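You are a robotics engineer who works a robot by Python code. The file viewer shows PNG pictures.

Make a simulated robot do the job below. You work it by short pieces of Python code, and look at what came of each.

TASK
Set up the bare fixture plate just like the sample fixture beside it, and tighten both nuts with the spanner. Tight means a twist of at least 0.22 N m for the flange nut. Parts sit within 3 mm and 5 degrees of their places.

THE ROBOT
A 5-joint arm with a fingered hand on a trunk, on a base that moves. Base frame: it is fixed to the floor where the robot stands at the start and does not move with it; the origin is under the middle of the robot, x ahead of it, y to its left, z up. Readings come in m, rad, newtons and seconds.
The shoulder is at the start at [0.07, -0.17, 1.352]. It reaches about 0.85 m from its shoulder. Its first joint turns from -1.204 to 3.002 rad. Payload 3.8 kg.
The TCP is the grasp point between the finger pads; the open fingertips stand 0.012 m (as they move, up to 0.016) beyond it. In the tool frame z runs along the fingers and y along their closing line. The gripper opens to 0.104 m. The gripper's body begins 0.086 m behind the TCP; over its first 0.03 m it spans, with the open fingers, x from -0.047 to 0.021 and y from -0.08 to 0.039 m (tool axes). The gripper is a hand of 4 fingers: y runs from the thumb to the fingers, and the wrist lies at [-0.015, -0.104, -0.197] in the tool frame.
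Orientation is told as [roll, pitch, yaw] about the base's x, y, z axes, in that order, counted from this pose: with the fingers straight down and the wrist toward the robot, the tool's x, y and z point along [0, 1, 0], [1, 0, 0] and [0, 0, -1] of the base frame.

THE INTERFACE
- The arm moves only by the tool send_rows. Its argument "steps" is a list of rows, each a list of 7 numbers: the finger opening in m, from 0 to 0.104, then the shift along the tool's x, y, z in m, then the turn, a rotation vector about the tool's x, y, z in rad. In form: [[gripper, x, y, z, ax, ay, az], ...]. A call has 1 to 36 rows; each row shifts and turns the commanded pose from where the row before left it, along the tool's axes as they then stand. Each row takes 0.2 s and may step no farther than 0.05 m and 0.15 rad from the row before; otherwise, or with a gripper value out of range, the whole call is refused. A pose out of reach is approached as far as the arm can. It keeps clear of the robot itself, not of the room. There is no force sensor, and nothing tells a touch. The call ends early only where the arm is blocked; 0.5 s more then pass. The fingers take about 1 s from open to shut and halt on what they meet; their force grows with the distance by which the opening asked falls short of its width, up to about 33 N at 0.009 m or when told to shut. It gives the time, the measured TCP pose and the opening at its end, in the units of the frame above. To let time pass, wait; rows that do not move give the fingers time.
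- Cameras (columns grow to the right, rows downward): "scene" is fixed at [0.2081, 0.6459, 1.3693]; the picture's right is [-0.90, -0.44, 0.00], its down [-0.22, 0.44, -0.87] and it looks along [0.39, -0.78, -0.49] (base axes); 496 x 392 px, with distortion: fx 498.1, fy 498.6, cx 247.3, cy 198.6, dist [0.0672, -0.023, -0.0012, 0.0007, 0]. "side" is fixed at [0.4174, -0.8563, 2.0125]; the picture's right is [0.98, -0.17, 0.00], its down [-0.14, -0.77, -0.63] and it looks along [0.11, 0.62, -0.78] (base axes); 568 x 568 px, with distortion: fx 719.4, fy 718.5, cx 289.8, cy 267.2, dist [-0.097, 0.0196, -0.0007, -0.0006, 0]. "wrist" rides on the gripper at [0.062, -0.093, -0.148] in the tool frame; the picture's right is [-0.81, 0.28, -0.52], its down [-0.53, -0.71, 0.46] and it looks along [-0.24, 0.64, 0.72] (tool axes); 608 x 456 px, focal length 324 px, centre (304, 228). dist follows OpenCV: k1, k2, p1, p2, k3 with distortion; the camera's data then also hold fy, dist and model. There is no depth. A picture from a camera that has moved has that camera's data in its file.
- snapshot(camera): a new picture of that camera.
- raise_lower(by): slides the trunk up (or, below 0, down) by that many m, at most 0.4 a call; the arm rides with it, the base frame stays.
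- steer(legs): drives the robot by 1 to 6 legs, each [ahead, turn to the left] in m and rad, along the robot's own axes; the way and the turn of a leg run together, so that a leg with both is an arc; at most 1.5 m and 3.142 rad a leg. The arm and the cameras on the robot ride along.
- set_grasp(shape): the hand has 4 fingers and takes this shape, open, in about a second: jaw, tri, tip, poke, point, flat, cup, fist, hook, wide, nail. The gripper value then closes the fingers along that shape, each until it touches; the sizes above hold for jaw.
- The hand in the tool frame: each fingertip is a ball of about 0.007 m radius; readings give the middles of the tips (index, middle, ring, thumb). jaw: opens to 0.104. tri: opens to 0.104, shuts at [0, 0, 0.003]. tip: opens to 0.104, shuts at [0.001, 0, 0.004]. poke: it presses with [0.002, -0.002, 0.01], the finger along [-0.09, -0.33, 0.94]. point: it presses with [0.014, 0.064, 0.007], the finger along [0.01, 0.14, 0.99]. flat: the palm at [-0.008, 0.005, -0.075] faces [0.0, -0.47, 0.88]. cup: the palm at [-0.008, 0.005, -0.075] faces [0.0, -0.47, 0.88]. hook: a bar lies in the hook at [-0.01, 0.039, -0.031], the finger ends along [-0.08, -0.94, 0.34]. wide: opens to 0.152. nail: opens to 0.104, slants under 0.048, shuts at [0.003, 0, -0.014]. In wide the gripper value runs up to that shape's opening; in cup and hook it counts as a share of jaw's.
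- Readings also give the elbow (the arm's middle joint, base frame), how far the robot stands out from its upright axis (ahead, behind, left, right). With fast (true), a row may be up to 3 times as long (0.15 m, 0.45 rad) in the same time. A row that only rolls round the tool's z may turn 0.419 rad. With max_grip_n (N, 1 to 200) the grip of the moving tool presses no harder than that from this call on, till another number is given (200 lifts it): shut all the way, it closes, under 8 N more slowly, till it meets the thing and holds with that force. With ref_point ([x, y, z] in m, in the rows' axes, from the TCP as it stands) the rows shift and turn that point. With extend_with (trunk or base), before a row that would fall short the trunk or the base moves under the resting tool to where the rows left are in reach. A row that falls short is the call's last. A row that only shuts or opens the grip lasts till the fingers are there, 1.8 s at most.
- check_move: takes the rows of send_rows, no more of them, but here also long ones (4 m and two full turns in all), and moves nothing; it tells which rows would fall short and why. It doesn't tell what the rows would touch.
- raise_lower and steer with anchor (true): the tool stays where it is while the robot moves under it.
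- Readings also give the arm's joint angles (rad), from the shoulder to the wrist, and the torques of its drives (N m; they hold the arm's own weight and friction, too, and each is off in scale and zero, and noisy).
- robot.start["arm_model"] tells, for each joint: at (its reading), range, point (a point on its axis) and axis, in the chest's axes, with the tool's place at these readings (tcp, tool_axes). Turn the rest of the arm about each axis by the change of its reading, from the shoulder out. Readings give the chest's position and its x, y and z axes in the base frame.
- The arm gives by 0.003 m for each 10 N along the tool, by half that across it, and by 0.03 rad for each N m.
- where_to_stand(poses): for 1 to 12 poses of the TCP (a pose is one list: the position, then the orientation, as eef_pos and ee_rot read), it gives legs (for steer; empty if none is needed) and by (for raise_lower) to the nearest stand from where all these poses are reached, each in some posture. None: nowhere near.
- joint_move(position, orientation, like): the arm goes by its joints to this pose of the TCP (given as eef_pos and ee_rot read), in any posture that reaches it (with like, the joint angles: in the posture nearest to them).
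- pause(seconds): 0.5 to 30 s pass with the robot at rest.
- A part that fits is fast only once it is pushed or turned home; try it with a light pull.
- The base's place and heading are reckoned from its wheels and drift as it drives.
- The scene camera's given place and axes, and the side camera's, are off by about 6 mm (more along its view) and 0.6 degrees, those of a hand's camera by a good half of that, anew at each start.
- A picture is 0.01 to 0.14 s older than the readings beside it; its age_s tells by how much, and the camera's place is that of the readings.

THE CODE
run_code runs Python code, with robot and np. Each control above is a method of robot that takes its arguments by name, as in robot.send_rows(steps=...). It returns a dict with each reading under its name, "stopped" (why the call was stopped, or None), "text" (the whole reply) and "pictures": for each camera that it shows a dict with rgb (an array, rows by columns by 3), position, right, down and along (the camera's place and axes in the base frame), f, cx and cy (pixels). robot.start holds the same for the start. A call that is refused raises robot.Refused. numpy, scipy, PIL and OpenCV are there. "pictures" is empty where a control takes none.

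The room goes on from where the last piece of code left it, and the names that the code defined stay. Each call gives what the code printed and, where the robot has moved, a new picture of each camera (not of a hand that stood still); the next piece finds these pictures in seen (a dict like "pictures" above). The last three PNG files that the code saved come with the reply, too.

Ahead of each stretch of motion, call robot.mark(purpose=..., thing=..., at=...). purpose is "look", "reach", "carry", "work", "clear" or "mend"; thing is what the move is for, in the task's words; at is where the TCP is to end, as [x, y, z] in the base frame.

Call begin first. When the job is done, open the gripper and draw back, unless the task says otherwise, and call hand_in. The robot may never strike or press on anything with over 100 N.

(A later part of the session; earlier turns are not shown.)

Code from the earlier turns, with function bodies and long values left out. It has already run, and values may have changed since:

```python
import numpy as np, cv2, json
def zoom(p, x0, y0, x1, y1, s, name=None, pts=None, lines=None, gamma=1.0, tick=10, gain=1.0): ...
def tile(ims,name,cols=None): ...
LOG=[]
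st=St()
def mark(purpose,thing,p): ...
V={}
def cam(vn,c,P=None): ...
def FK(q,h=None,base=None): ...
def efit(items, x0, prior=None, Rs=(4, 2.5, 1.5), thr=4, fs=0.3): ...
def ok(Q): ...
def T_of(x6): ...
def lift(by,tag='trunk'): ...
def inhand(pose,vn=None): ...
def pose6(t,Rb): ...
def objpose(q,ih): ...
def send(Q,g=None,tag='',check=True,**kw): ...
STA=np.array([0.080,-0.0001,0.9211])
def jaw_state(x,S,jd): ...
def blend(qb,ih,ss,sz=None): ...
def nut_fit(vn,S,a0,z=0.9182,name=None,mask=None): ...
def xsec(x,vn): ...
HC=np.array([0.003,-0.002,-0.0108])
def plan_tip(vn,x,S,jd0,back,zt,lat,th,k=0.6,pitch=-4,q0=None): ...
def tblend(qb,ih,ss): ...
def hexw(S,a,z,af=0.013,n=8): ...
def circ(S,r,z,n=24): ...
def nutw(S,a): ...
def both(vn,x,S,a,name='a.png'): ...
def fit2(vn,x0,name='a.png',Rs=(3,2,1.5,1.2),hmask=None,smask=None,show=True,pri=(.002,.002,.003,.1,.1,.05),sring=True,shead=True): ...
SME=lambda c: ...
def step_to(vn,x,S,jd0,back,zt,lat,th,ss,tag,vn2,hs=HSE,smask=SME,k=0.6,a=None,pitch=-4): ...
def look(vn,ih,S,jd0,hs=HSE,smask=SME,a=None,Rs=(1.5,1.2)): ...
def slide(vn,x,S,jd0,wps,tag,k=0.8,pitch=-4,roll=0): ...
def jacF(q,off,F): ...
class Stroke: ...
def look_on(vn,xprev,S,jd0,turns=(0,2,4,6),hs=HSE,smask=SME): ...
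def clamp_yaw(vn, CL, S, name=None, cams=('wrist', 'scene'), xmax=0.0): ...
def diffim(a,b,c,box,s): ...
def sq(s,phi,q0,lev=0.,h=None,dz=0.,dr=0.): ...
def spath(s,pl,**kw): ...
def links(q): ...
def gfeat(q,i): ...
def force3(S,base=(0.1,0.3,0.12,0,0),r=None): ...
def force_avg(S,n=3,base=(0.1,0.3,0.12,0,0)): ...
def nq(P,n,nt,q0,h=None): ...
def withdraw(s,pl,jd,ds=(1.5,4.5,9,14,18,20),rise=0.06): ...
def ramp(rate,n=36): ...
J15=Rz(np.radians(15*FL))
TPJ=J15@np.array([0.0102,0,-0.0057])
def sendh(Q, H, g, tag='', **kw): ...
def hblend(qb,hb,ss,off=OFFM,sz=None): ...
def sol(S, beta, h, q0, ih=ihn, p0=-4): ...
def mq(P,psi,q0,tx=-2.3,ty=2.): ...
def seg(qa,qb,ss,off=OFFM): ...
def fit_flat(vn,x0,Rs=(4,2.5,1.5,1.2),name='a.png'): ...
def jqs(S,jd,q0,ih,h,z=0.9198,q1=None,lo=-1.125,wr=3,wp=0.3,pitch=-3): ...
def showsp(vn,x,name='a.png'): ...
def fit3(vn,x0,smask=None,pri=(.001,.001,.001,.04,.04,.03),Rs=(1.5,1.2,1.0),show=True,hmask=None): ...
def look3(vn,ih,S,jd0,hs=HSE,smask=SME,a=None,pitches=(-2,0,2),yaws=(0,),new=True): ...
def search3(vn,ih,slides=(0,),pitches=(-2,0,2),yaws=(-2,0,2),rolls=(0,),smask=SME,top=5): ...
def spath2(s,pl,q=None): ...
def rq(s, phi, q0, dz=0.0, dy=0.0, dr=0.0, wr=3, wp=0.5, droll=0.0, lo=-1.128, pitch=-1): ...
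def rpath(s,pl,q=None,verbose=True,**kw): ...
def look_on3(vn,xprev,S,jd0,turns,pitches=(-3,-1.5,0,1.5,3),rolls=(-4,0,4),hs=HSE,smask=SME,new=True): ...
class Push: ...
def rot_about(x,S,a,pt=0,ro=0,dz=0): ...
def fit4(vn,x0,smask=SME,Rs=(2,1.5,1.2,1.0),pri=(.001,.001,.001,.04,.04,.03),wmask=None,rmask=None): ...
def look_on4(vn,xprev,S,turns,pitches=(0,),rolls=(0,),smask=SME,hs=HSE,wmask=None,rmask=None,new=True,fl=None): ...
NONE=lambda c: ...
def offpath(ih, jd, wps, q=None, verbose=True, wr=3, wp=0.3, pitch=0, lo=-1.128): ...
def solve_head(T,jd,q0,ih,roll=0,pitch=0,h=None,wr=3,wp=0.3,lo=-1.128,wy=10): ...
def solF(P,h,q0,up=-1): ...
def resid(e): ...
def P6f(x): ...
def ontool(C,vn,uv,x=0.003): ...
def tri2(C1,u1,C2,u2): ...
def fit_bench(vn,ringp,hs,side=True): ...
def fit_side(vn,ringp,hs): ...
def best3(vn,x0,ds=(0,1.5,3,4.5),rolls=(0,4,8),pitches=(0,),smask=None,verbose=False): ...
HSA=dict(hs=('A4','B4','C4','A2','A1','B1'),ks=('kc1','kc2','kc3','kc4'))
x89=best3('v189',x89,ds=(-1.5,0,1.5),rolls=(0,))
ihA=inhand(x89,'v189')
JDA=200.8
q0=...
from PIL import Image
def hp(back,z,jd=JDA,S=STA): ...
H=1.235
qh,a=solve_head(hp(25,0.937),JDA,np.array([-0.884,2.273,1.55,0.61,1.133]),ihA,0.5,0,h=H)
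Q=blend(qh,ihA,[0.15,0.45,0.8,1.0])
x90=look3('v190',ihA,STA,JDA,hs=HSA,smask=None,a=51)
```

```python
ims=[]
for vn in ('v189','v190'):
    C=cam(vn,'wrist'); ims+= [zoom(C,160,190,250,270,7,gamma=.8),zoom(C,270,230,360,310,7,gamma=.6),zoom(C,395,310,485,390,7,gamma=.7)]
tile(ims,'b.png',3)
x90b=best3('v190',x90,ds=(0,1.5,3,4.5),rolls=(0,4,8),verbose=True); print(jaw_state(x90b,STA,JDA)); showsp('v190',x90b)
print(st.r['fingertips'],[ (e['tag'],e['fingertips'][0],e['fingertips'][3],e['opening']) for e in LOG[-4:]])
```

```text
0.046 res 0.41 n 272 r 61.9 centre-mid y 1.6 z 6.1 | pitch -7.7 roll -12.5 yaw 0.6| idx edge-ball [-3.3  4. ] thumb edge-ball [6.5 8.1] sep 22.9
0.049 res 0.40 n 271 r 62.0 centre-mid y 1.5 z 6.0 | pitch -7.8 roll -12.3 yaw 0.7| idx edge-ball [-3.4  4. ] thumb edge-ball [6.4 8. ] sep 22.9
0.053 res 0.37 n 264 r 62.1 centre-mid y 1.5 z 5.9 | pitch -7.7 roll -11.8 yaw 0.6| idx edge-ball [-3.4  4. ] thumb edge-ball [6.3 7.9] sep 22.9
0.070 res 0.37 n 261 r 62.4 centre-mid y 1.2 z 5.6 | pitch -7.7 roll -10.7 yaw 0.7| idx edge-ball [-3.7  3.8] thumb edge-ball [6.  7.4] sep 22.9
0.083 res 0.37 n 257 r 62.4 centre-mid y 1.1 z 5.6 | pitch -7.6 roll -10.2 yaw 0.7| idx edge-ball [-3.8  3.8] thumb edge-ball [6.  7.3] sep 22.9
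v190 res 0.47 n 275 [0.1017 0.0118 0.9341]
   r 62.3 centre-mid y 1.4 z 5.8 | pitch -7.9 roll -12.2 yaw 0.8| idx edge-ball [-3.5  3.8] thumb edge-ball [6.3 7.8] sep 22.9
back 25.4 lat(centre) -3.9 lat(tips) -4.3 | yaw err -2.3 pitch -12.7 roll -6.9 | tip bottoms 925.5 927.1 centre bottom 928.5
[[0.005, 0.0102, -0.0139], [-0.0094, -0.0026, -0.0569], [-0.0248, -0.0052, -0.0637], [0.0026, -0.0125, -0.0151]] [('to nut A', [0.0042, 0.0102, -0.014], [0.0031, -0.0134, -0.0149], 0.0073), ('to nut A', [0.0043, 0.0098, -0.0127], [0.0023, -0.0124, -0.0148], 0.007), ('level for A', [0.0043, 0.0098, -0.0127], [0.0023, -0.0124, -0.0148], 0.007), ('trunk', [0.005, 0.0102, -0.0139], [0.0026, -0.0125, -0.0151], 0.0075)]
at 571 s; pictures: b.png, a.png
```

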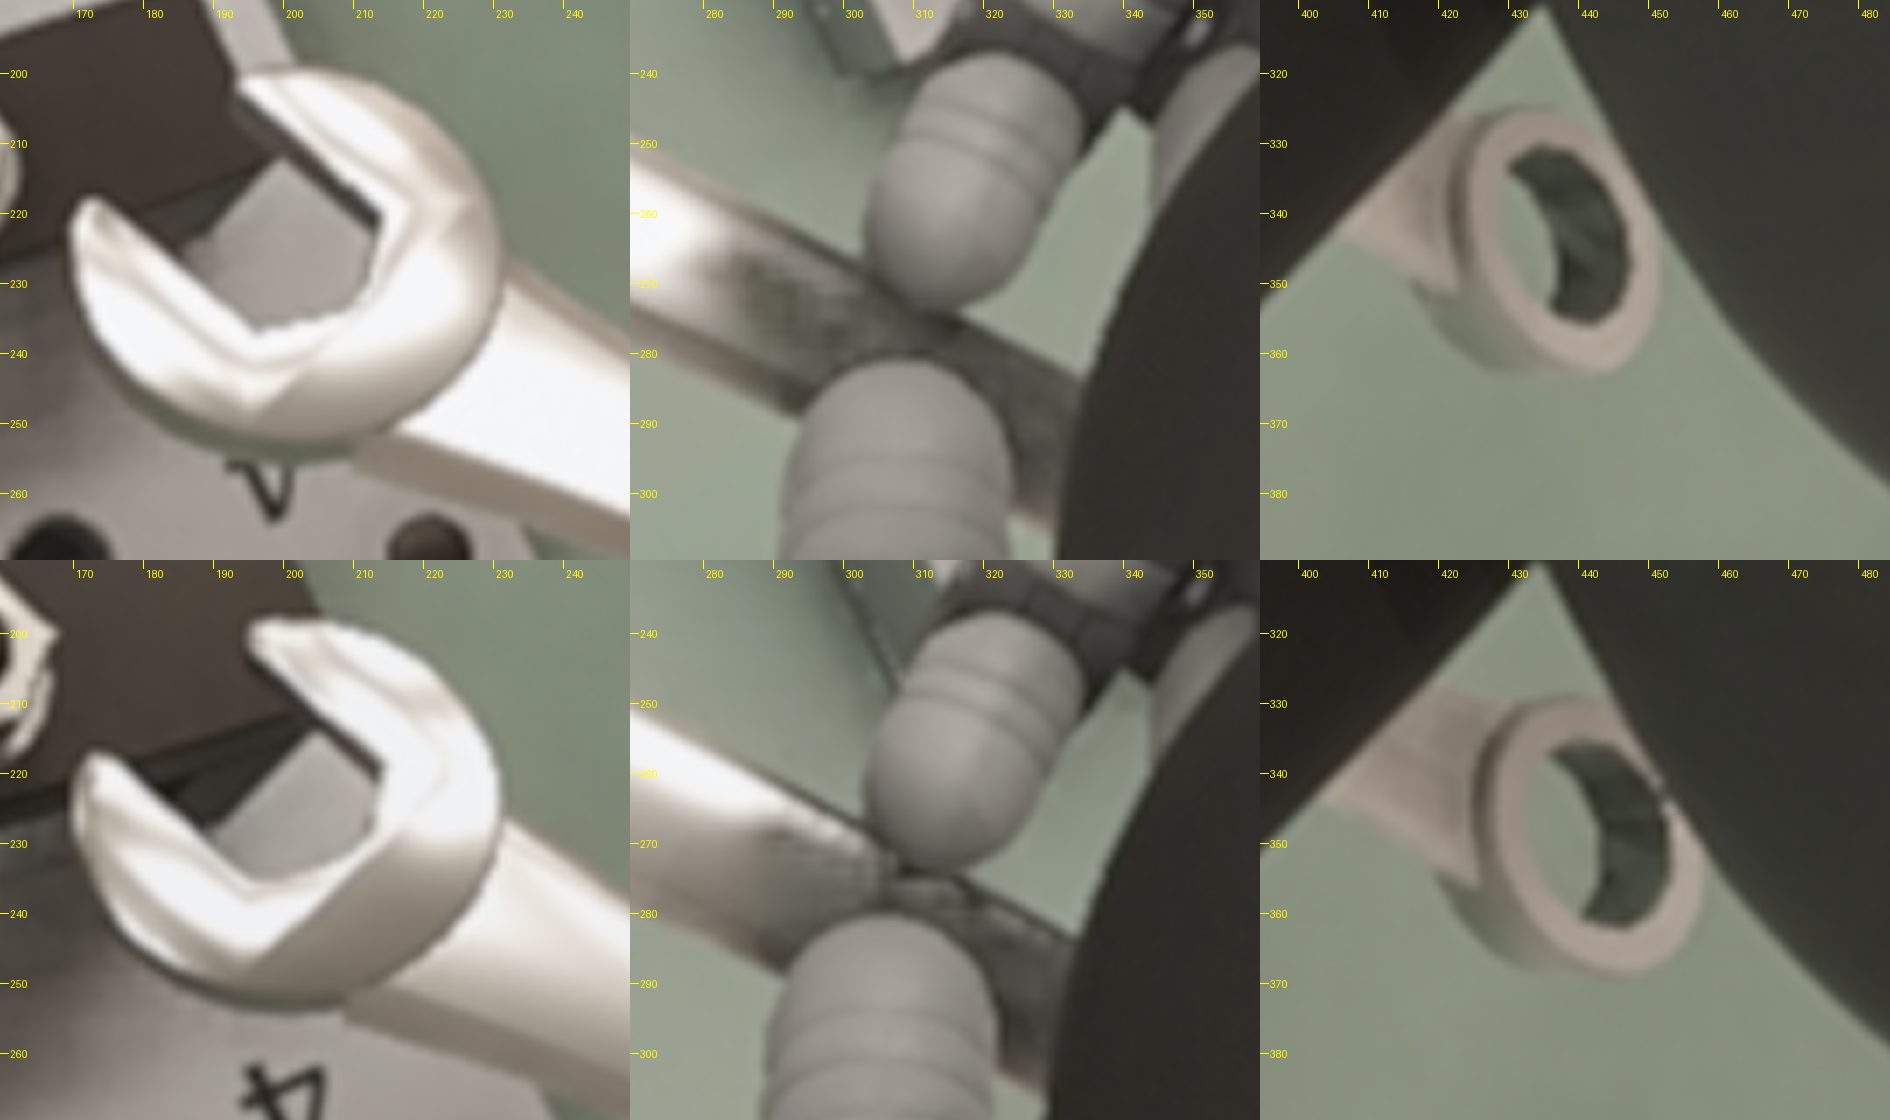

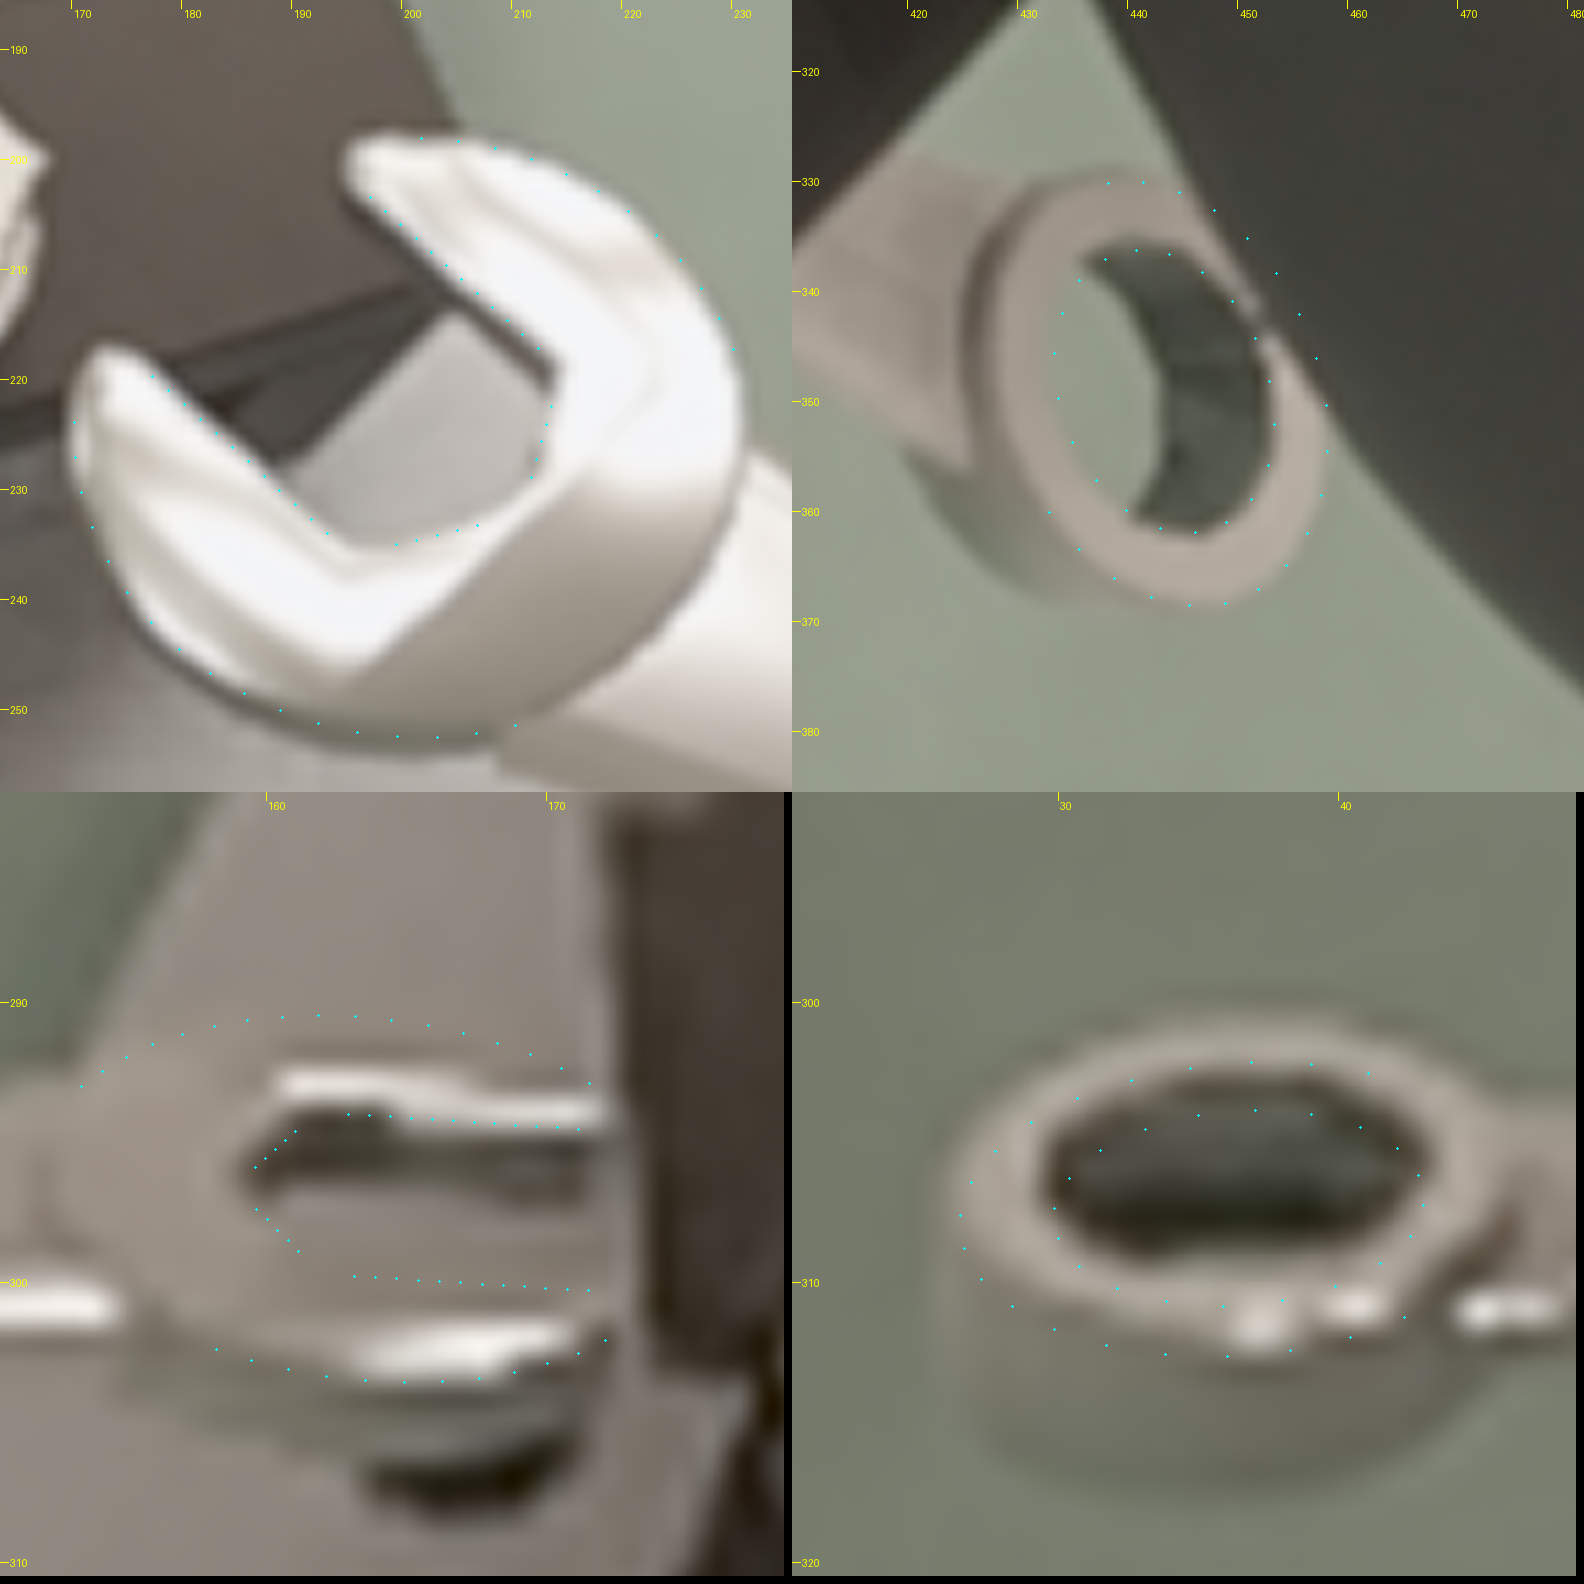

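```python
x90c=fit4('v190',x90b,smask=None,Rs=(2,1.5,1.2)); print(efit.res,efit.n,xsec(x90c,'v190')); print(jaw_state(x90c,STA,JDA))
x90=pose6(*T_of((x90b+x90c)/2)); ihA=inhand(x90,'v190'); print(jaw_state(x90,STA,JDA)); print(xsec(x90,'v190'))
yN=nut_fit('v190',STA,51)
for h in (1.2353,1.225,1.215):
  for ro in (-2,-5):
    q=st.q.copy(); print('h',h,'roll',ro)
    for nm,T,jd,r_ in (('entry',hp(16.5,0.9205),JDA,ro),('home',hp(0.9,0.917),JDA,ro),('jd180',hp(0.9,0.9155,180),180,-10),('jd170',hp(0.9,0.9155,170),170,-12),('jd160',hp(0.9,0.9155,160),160,-12),('jd150',hp(0.9,0.9155,150),150,-12),('jd140',hp(0.9,0.9155,140),140,-12)):
        q,a=solve_head(T,jd,q,ihA,r_,0,h=h); print('  ',nm,q.round(3),a.round(1))
```

```text
0.29653762021301827 311 r 62.3 centre-mid y 0.9 z 5.3 | pitch -8.3 roll -11.5 yaw 1.1| idx edge-ball [-4.   3.4] thumb edge-ball [5.8 7.2] sep 22.9
back 25.6 lat(centre) -3.8 lat(tips) -4.2 | yaw err -2.6 pitch -13.2 roll -6.4 | tip bottoms 925.7 927.2 centre bottom 928.8
back 25.5 lat(centre) -3.8 lat(tips) -4.3 | yaw err -2.4 pitch -13.0 roll -6.6 | tip bottoms 925.6 927.1 centre bottom 928.7
r 62.3 centre-mid y 1.2 z 5.6 | pitch -8.1 roll -11.9 yaw 1.0| idx edge-ball [-3.7  3.6] thumb edge-ball [6.1 7.5] sep 22.9
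v190 nut offset [-0.01 -0.08] flats 48.6 res 0.34
h 1.2353 roll -2
   entry [-0.973  2.362  1.495  0.67   1.186] [-0.  -9.4 -1.9]
   home [-0.984  2.358  1.514  0.686  1.198] [-0.  -6.7 -1.9]
   jd180 [-0.888  2.127  1.575  0.562  1.35 ] [ -0.   -4.8 -10. ]
   jd170 [-0.863  2.032  1.575  0.541  1.457] [ -0.   -0.4 -12. ]
   jd160 [-0.851  1.949  1.567  0.531  1.586] [  0.    5.5 -12. ]
   jd150 [-0.826  1.841  1.567  0.519  1.701] [  0.   12.3 -12. ]
   jd140 [-0.784  1.695  1.57   0.508  1.796] [  0.   20.6 -11.9]
h 1.2353 roll -5
   entry [-0.928  2.309  1.545  0.618  1.126] [ -0.  -12.3  -4.9]
   home [-0.942  2.306  1.56   0.64   1.142] [-0.  -9.3 -4.9]
   jd180 [-0.888  2.127  1.575  0.562  1.35 ] [ -0.   -4.8 -10. ]
   jd170 [-0.863  2.032  1.575  0.541  1.457] [ -0.   -0.4 -12. ]
   jd160 [-0.851  1.949  1.567  0.531  1.586] [  0.    5.5 -12. ]
   jd150 [-0.826  1.841  1.567  0.519  1.701] [  0.   12.3 -12. ]
   jd140 [-0.784  1.695  1.57   0.508  1.796] [  0.   20.6 -11.9]
h 1.225 roll -2
   entry [-0.97   2.37   1.465  0.732  1.207] [-0.  -7.5 -1.9]
   home [-0.981  2.365  1.486  0.748  1.219] [-0.  -4.8 -2. ]
   jd180 [-0.881  2.131  1.549  0.621  1.375] [ -0.   -2.9 -10. ]
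   jd170 [-0.854  2.033  1.552  0.597  1.482] [  0.    1.6 -12. ]
   jd160 [-0.839  1.945  1.546  0.586  1.61 ] [  0.    7.6 -12. ]
   jd150 [-0.811  1.831  1.547  0.572  1.723] [  0.   14.6 -12. ]
   jd140 [-0.765  1.678  1.551  0.56   1.817] [  0.   23.4 -11.9]
h 1.225 roll -5
   entry [-0.926  2.319  1.514  0.683  1.152] [ -0.  -10.2  -4.9]
   home [-0.939  2.316  1.53   0.703  1.167] [-0.  -7.3 -4.9]
   jd180 [-0.881  2.131  1.549  0.621  1.375] [ -0.   -2.9 -10. ]
   jd170 [-0.854  2.033  1.552  0.597  1.482] [  0.    1.6 -12. ]
   jd160 [-0.839  1.945  1.546  0.586  1.61 ] [  0.    7.6 -12. ]
   jd150 [-0.811  1.831  1.547  0.572  1.723] [  0.   14.6 -12. ]
   jd140 [-0.765  1.678  1.551  0.56   1.817] [  0.   23.4 -11.9]
h 1.215 roll -2
   entry [-0.966  2.376  1.439  0.789  1.226] [-0.  -5.8 -1.9]
   home [-0.976  2.371  1.461  0.803  1.238] [-0.  -3.1 -2. ]
   jd180 [-0.873  2.135  1.527  0.674  1.399] [ -0.   -1.1 -10. ]
   jd170 [-0.844  2.033  1.531  0.649  1.506] [  0.    3.5 -12. ]
   jd160 [-0.826  1.942  1.527  0.636  1.632] [  0.    9.6 -12. ]
   jd150 [-0.796  1.822  1.53   0.62   1.744] [  0.   16.8 -12. ]
   jd140 [-0.746  1.662  1.535  0.609  1.839] [  0.   26.  -11.8]
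h 1.215 roll -5
   entry [-0.923  2.328  1.486  0.741  1.175] [-0.  -8.4 -4.9]
   home [-0.935  2.324  1.504  0.76   1.19 ] [-0.  -5.5 -5. ]
   jd180 [-0.873  2.135  1.527  0.674  1.399] [ -0.   -1.1 -10. ]
   jd170 [-0.844  2.033  1.531  0.649  1.506] [  0.    3.5 -12. ]
   jd160 [-0.826  1.942  1.527  0.636  1.632] [  0.    9.6 -12. ]
   jd150 [-0.796  1.822  1.53   0.62   1.744] [  0.   16.8 -12. ]
   jd140 [-0.746  1.662  1.535  0.609  1.839] [  0.   26.  -11.8]
at 571 s; pictures: none, as the robot has not moved
```

```python
JDA=199.8
mark('carry','spanner jaw onto the nut at A3',FK(solve_head(hp(0.9,0.917,JDA),JDA,st.q,ihA,-2,0)[0])[0])
ihA=slide('v190',x90,STA,JDA,[(23,924,-1.5,-1),(19,918.5,0,0),(16.5,915.2,0,0)],'entry A',k=0.6,roll=-3)
x91=look3('v191',ihA,STA,JDA,hs=HSA,smask=None,a=50)
x91=fit4('v191',best3('v191',x91,ds=(-1.5,0,1.5),rolls=(-4,0,4)),smask=None,Rs=(1.5,1.2)); print(efit.res,efit.n,xsec(x91,'v191')); print(jaw_state(x91,STA,JDA)); both('v191',x91,STA,50)
```

```text
back 22.6 lat(centre) -1.2 lat(tips) -1.4 | yaw err -1.0 pitch -9.1 roll -2.9 | tip bottoms 923.7 924.3 centre bottom 925.6
    back 18.6 lat(centre) 0.1 lat(tips) 0.1 | yaw err -0.0 pitch -9.3 roll -2.9 | tip bottoms 918.2 918.8 centre bottom 920.1
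    back 16.1 lat(centre) 0.1 lat(tips) 0.1 | yaw err -0.0 pitch -9.3 roll -2.9 | tip bottoms 914.9 915.5 centre bottom 916.9
[entry A] t=572.1 stop=None eef=[0.5499, 0.3123, 0.9217] open=0.0075 dq=[-0.0003 -0.001  -0.0019 -0.0003 -0.0031] chest=[0.0156, 0.0052, 1.2353] odo=[0.0198, 0.0046, 1.198]
   reached-planned mm [ 1.  -0.2 -0. ]
[0.005, 0.0102, -0.0139] [0.0026, -0.0125, -0.0151] 0.0075 [12.92  5.83 -2.72  0.14  0.01]
D [-0.0002  0.0001  0.0002 -0.0004 -0.0027 -0.003 ]
rigid : back 16.3 lat(centre) 0.7 lat(tips) 0.7 | yaw err -0.1 pitch -9.6 roll -2.8 | tip bottoms 913.8 914.4 centre bottom 915.8
v191 res 0.24 n 260 [0.095  0.004  0.9219]
   r 62.3 centre-mid y 0.0 z 6.2 | pitch -7.1 roll -11.7 yaw 1.7| idx edge-ball [-4.8  4.3] thumb edge-ball [4.9 8.1] sep 22.9
fitted: back 16.1 lat(centre) 1.0 lat(tips) 0.9 | yaw err -1.0 pitch -8.8 roll -2.4 | tip bottoms 914.5 915.0 centre bottom 916.3
v191 res 0.24 n 260 [0.095  0.004  0.9219]
   r 62.3 centre-mid y 0.0 z 6.2 | pitch -7.1 roll -11.7 yaw 1.7| idx edge-ball [-4.8  4.3] thumb edge-ball [4.9 8.1] sep 22.9
0.23062802743132038 300 r 62.3 centre-mid y 0.0 z 6.2 | pitch -7.1 roll -11.7 yaw 1.7| idx edge-ball [-4.9  4.3] thumb edge-ball [4.9 8.2] sep 22.9
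back 16.1 lat(centre) 1.0 lat(tips) 0.9 | yaw err -1.0 pitch -8.8 roll -2.5 | tip bottoms 914.5 915.1 centre bottom 916.3
at 572 s; pictures: scene, wrist, side, a.png
```

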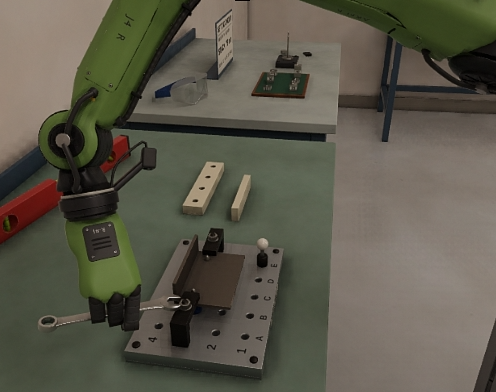

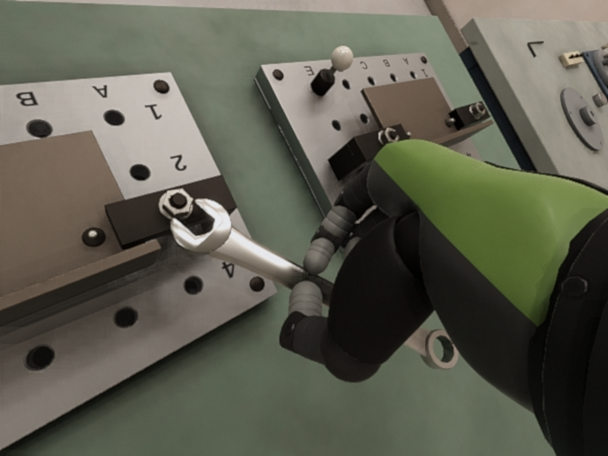

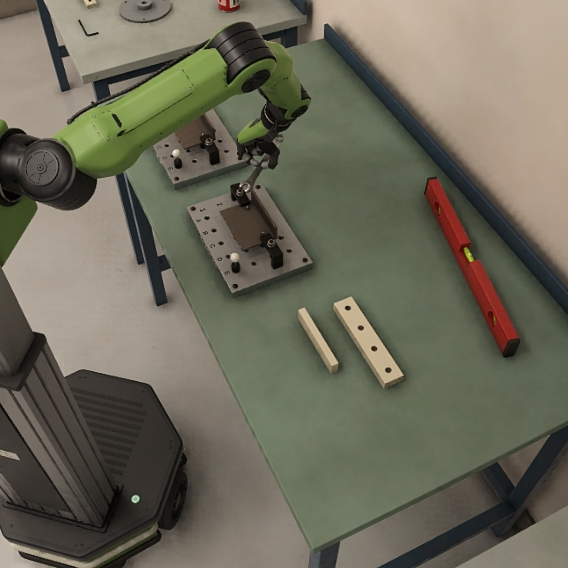

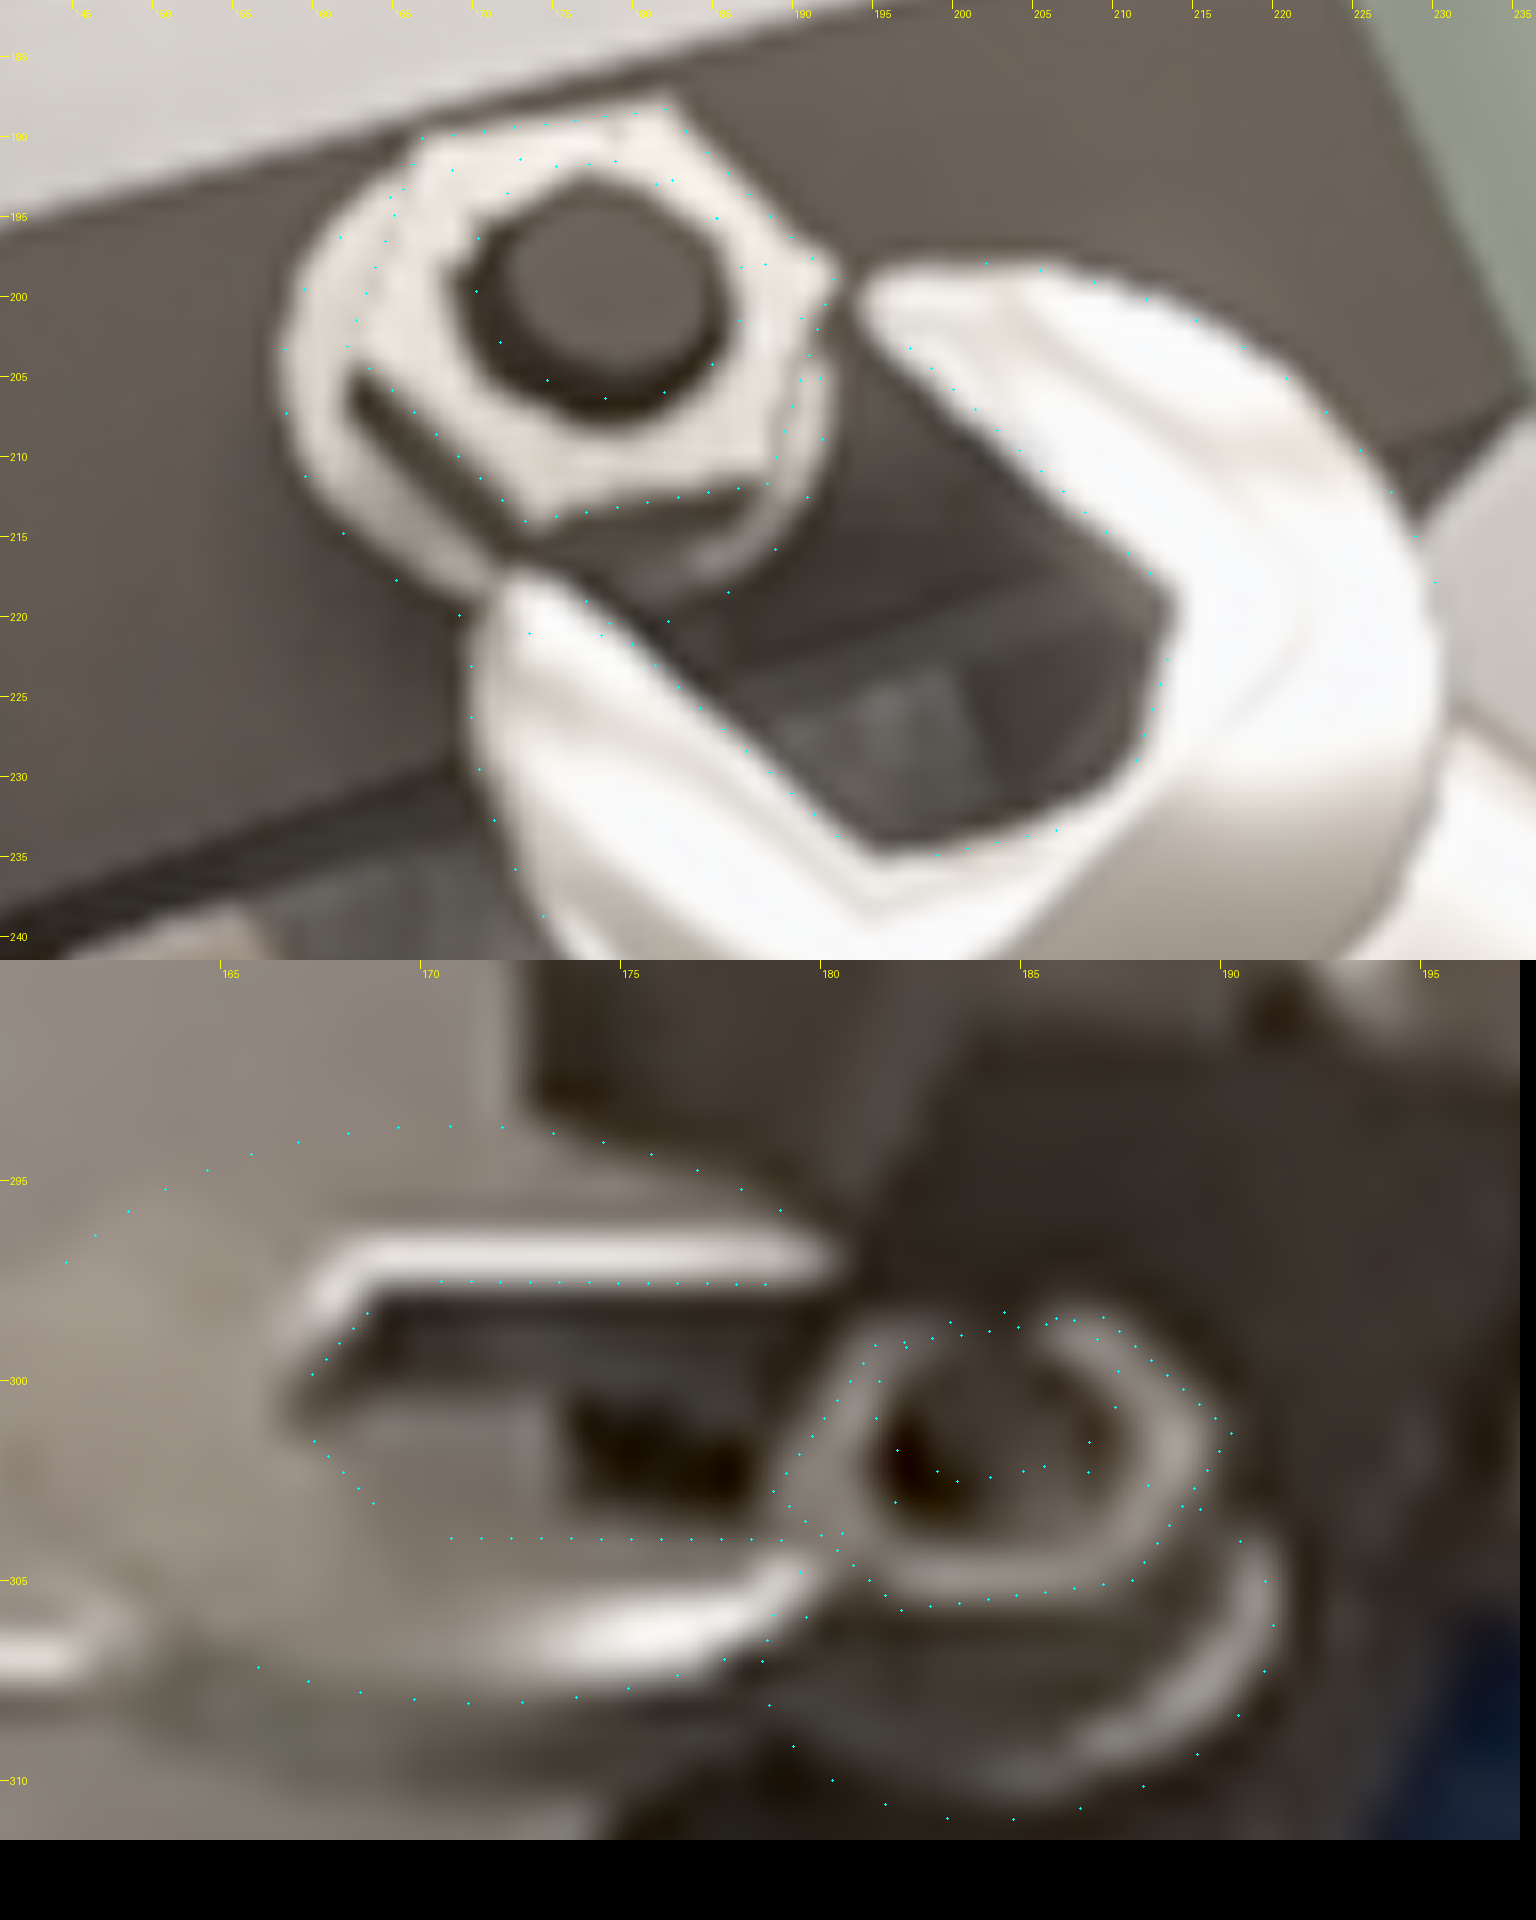

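```python
JDA=200.4
ihA=slide('v191',x91,STA,JDA,[(14.5,914.8,0,0),(12,914.6,0,0),(9,914.2,0,0)],'jaw on A',k=0.85,roll=-3)
x92=look3('v192',ihA,STA,JDA,hs=HSA,smask=None,a=50.5)
x92=fit4('v192',x92,smask=None,Rs=(1.5,1.2)); print(efit.res,efit.n,xsec(x92,'v192')); print(jaw_state(x92,STA,JDA)); both('v192',x92,STA,50.5)
```

```text
back 14.1 lat(centre) 0.1 lat(tips) 0.1 | yaw err -0.0 pitch -9.0 roll -2.9 | tip bottoms 914.5 915.1 centre bottom 916.4
    back 11.6 lat(centre) 0.1 lat(tips) 0.1 | yaw err -0.0 pitch -8.5 roll -2.9 | tip bottoms 914.3 914.9 centre bottom 916.1
    back 8.7 lat(centre) 0.1 lat(tips) 0.1 | yaw err -0.0 pitch -7.9 roll -2.9 | tip bottoms 913.9 914.5 centre bottom 915.6
[jaw on A] t=572.9 stop=None eef=[0.545, 0.3103, 0.9214] open=0.0077 dq=[ 0.0011  0.0015 -0.0069  0.0027  0.0022] chest=[0.0166, 0.0061, 1.2358] odo=[0.0198, 0.0047, 1.198]
   reached-planned mm [2.7 0.7 2. ]
[0.0042, 0.0106, -0.0127] [0.0009, -0.0133, -0.0147] 0.0077 [11.4   5.72 -1.72  1.01  0.18]
D [ 0.0007  0.0004 -0.0003  0.0004 -0.0035 -0.0021]
rigid : back 11.6 lat(centre) -0.2 lat(tips) -0.2 | yaw err -0.2 pitch -8.4 roll -2.8 | tip bottoms 915.3 915.9 centre bottom 917.1
v192 res 0.30 n 263 [0.094  0.0049 0.9211]
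   r 60.0 centre-mid y 1.0 z 6.4 | pitch -8.2 roll -11.8 yaw 0.2| idx edge-ball [-4.5  4. ] thumb edge-ball [6.5 8.7] sep 24.2
fitted: back 15.5 lat(centre) -0.0 lat(tips) 0.2 | yaw err 1.4 pitch -9.2 roll -3.1 | tip bottoms 913.5 914.2 centre bottom 915.5
0.28041545361860454 305 r 60.1 centre-mid y 1.1 z 6.2 | pitch -8.3 roll -11.7 yaw 0.1| idx edge-ball [-4.4  3.9] thumb edge-ball [6.6 8.5] sep 24.2
back 15.5 lat(centre) 0.0 lat(tips) 0.3 | yaw err 1.6 pitch -9.3 roll -3.0 | tip bottoms 913.6 914.3 centre bottom 915.6
at 573 s; pictures: scene, wrist, side, a.png
```

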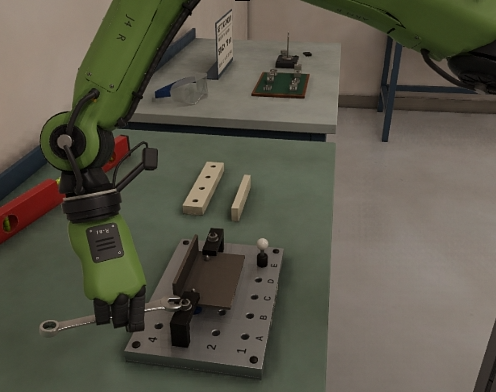

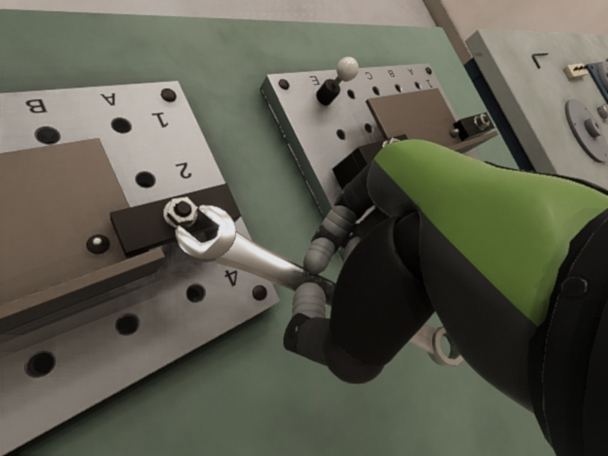

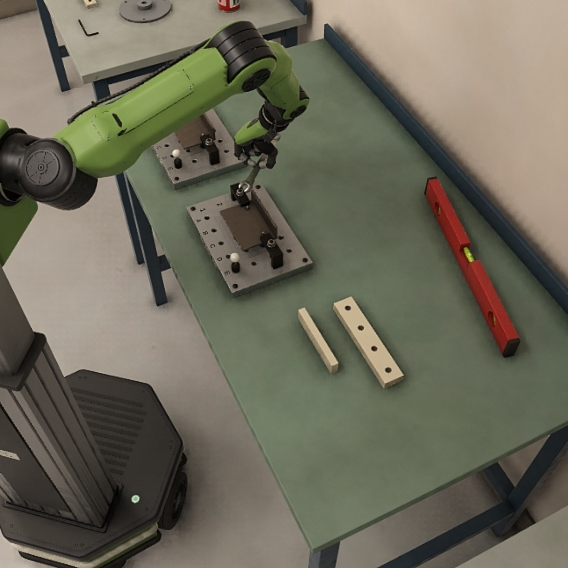

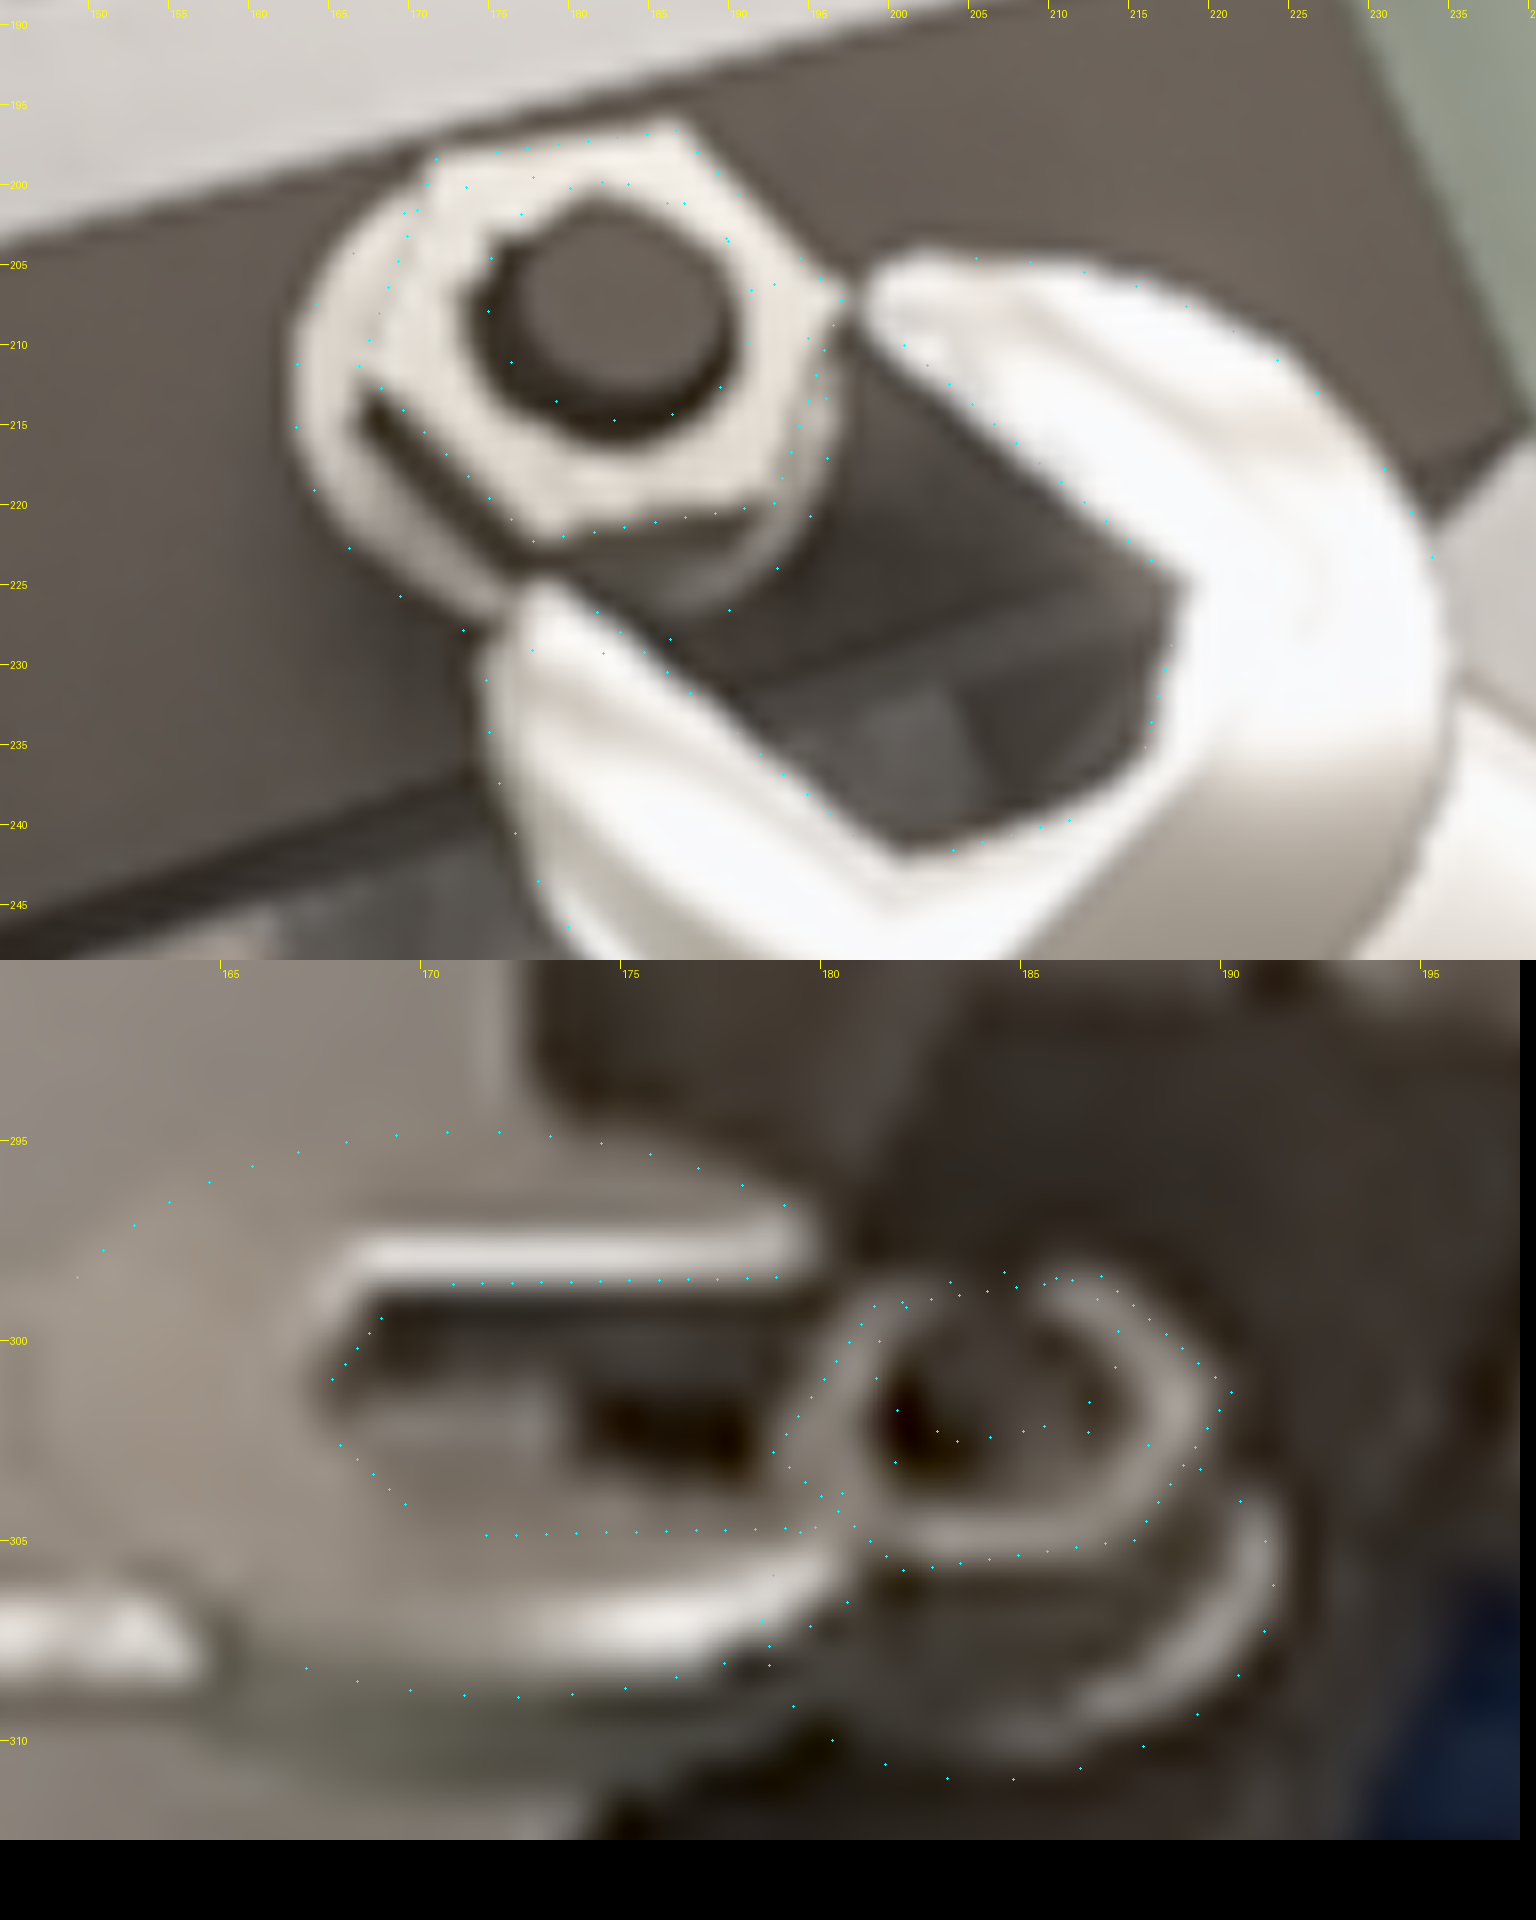

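```python
mark('mend','spanner jaw onto the nut at A3',FK(st.q)[0])
ih91=inhand(x91,'v191'); q91=V['v191']['q']
Qb=offpath(ih91,JDA,[(0,0,0.8,0)],q=q91)
p,R=FK(q91); t0=p+R@ih91[0]; M0=R@ih91[1]@J15; y0=np.degrees(np.arctan2(M0[1,0],M0[0,0])); r0=np.degrees(np.arcsin(M0[2,1]))
e=np.array([np.cos(np.radians(JDA)),np.sin(np.radians(JDA)),0]); l=np.array([-e[1],e[0],0])
qb,a=solve_head(t0-e*0.0003-l*0.0011+[0,0,0.0002],y0+0.8,q91,ih91,r0,0); print(qb,a)
Q=blend(qb,ih91,[0.6,1.0]); send(Q,0.0,tag='ease back'); print(st.r['fingertips'][0],st.r['fingertips'][3])
x93=look3('v193',ih91,STA,JDA,hs=HSA,smask=None,a=50.5)
x93=fit4('v193',x93,smask=None,Rs=(1.5,1.2)); print(efit.res,efit.n,xsec(x93,'v193')); print(jaw_state(x93,STA,JDA)); both('v193',x93,STA,50.5)
```

```text
(0, 0, 0.8, 0) [-0.963  2.345  1.503  0.671  1.176] [-0.  -8.6 -2.4]
[-0.9604  2.347   1.5071  0.6646  1.1767] [-0.     -8.8661 -2.4392]
[ease back] t=573.7 stop=None eef=[0.5484, 0.3149, 0.923] open=0.0077 dq=[ 0.0074 -0.     -0.0031  0.0094  0.0053] chest=[0.0163, 0.0047, 1.2332] odo=[0.0198, 0.0046, 1.198]
   reached-planned mm [0.7 1.3 1.1]
[0.0045, 0.0099, -0.013] [0.0027, -0.0134, -0.0147]
D [ 0.0001 -0.     -0.0001 -0.0005 -0.0034 -0.0031]
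rigid : back 16.8 lat(centre) -1.4 lat(tips) -1.6 | yaw err -1.0 pitch -9.0 roll -2.6 | tip bottoms 916.2 916.8 centre bottom 918.1
v193 res 0.45 n 242 [0.0954 0.0076 0.9201]
   r 61.8 centre-mid y 3.3 z 7.5 | pitch -8.4 roll -24.5 yaw 0.8| idx edge-ball [-2.3  3.9] thumb edge-ball [ 9.  11.1] sep 23.4
fitted: back 17.6 lat(centre) -2.9 lat(tips) -2.8 | yaw err 0.6 pitch -6.8 roll -15.2 | tip bottoms 911.7 915.2 centre bottom 914.6
0.42717273191445504 286 r 62.2 centre-mid y 3.8 z 7.1 | pitch -8.8 roll -24.0 yaw 0.5| idx edge-ball [-1.9  3.6] thumb edge-ball [ 9.4 10.7] sep 23.4
back 17.2 lat(centre) -2.9 lat(tips) -2.7 | yaw err 1.0 pitch -7.2 roll -14.8 | tip bottoms 911.5 914.9 centre bottom 914.5
at 574 s; pictures: scene, wrist, side, a.png
```

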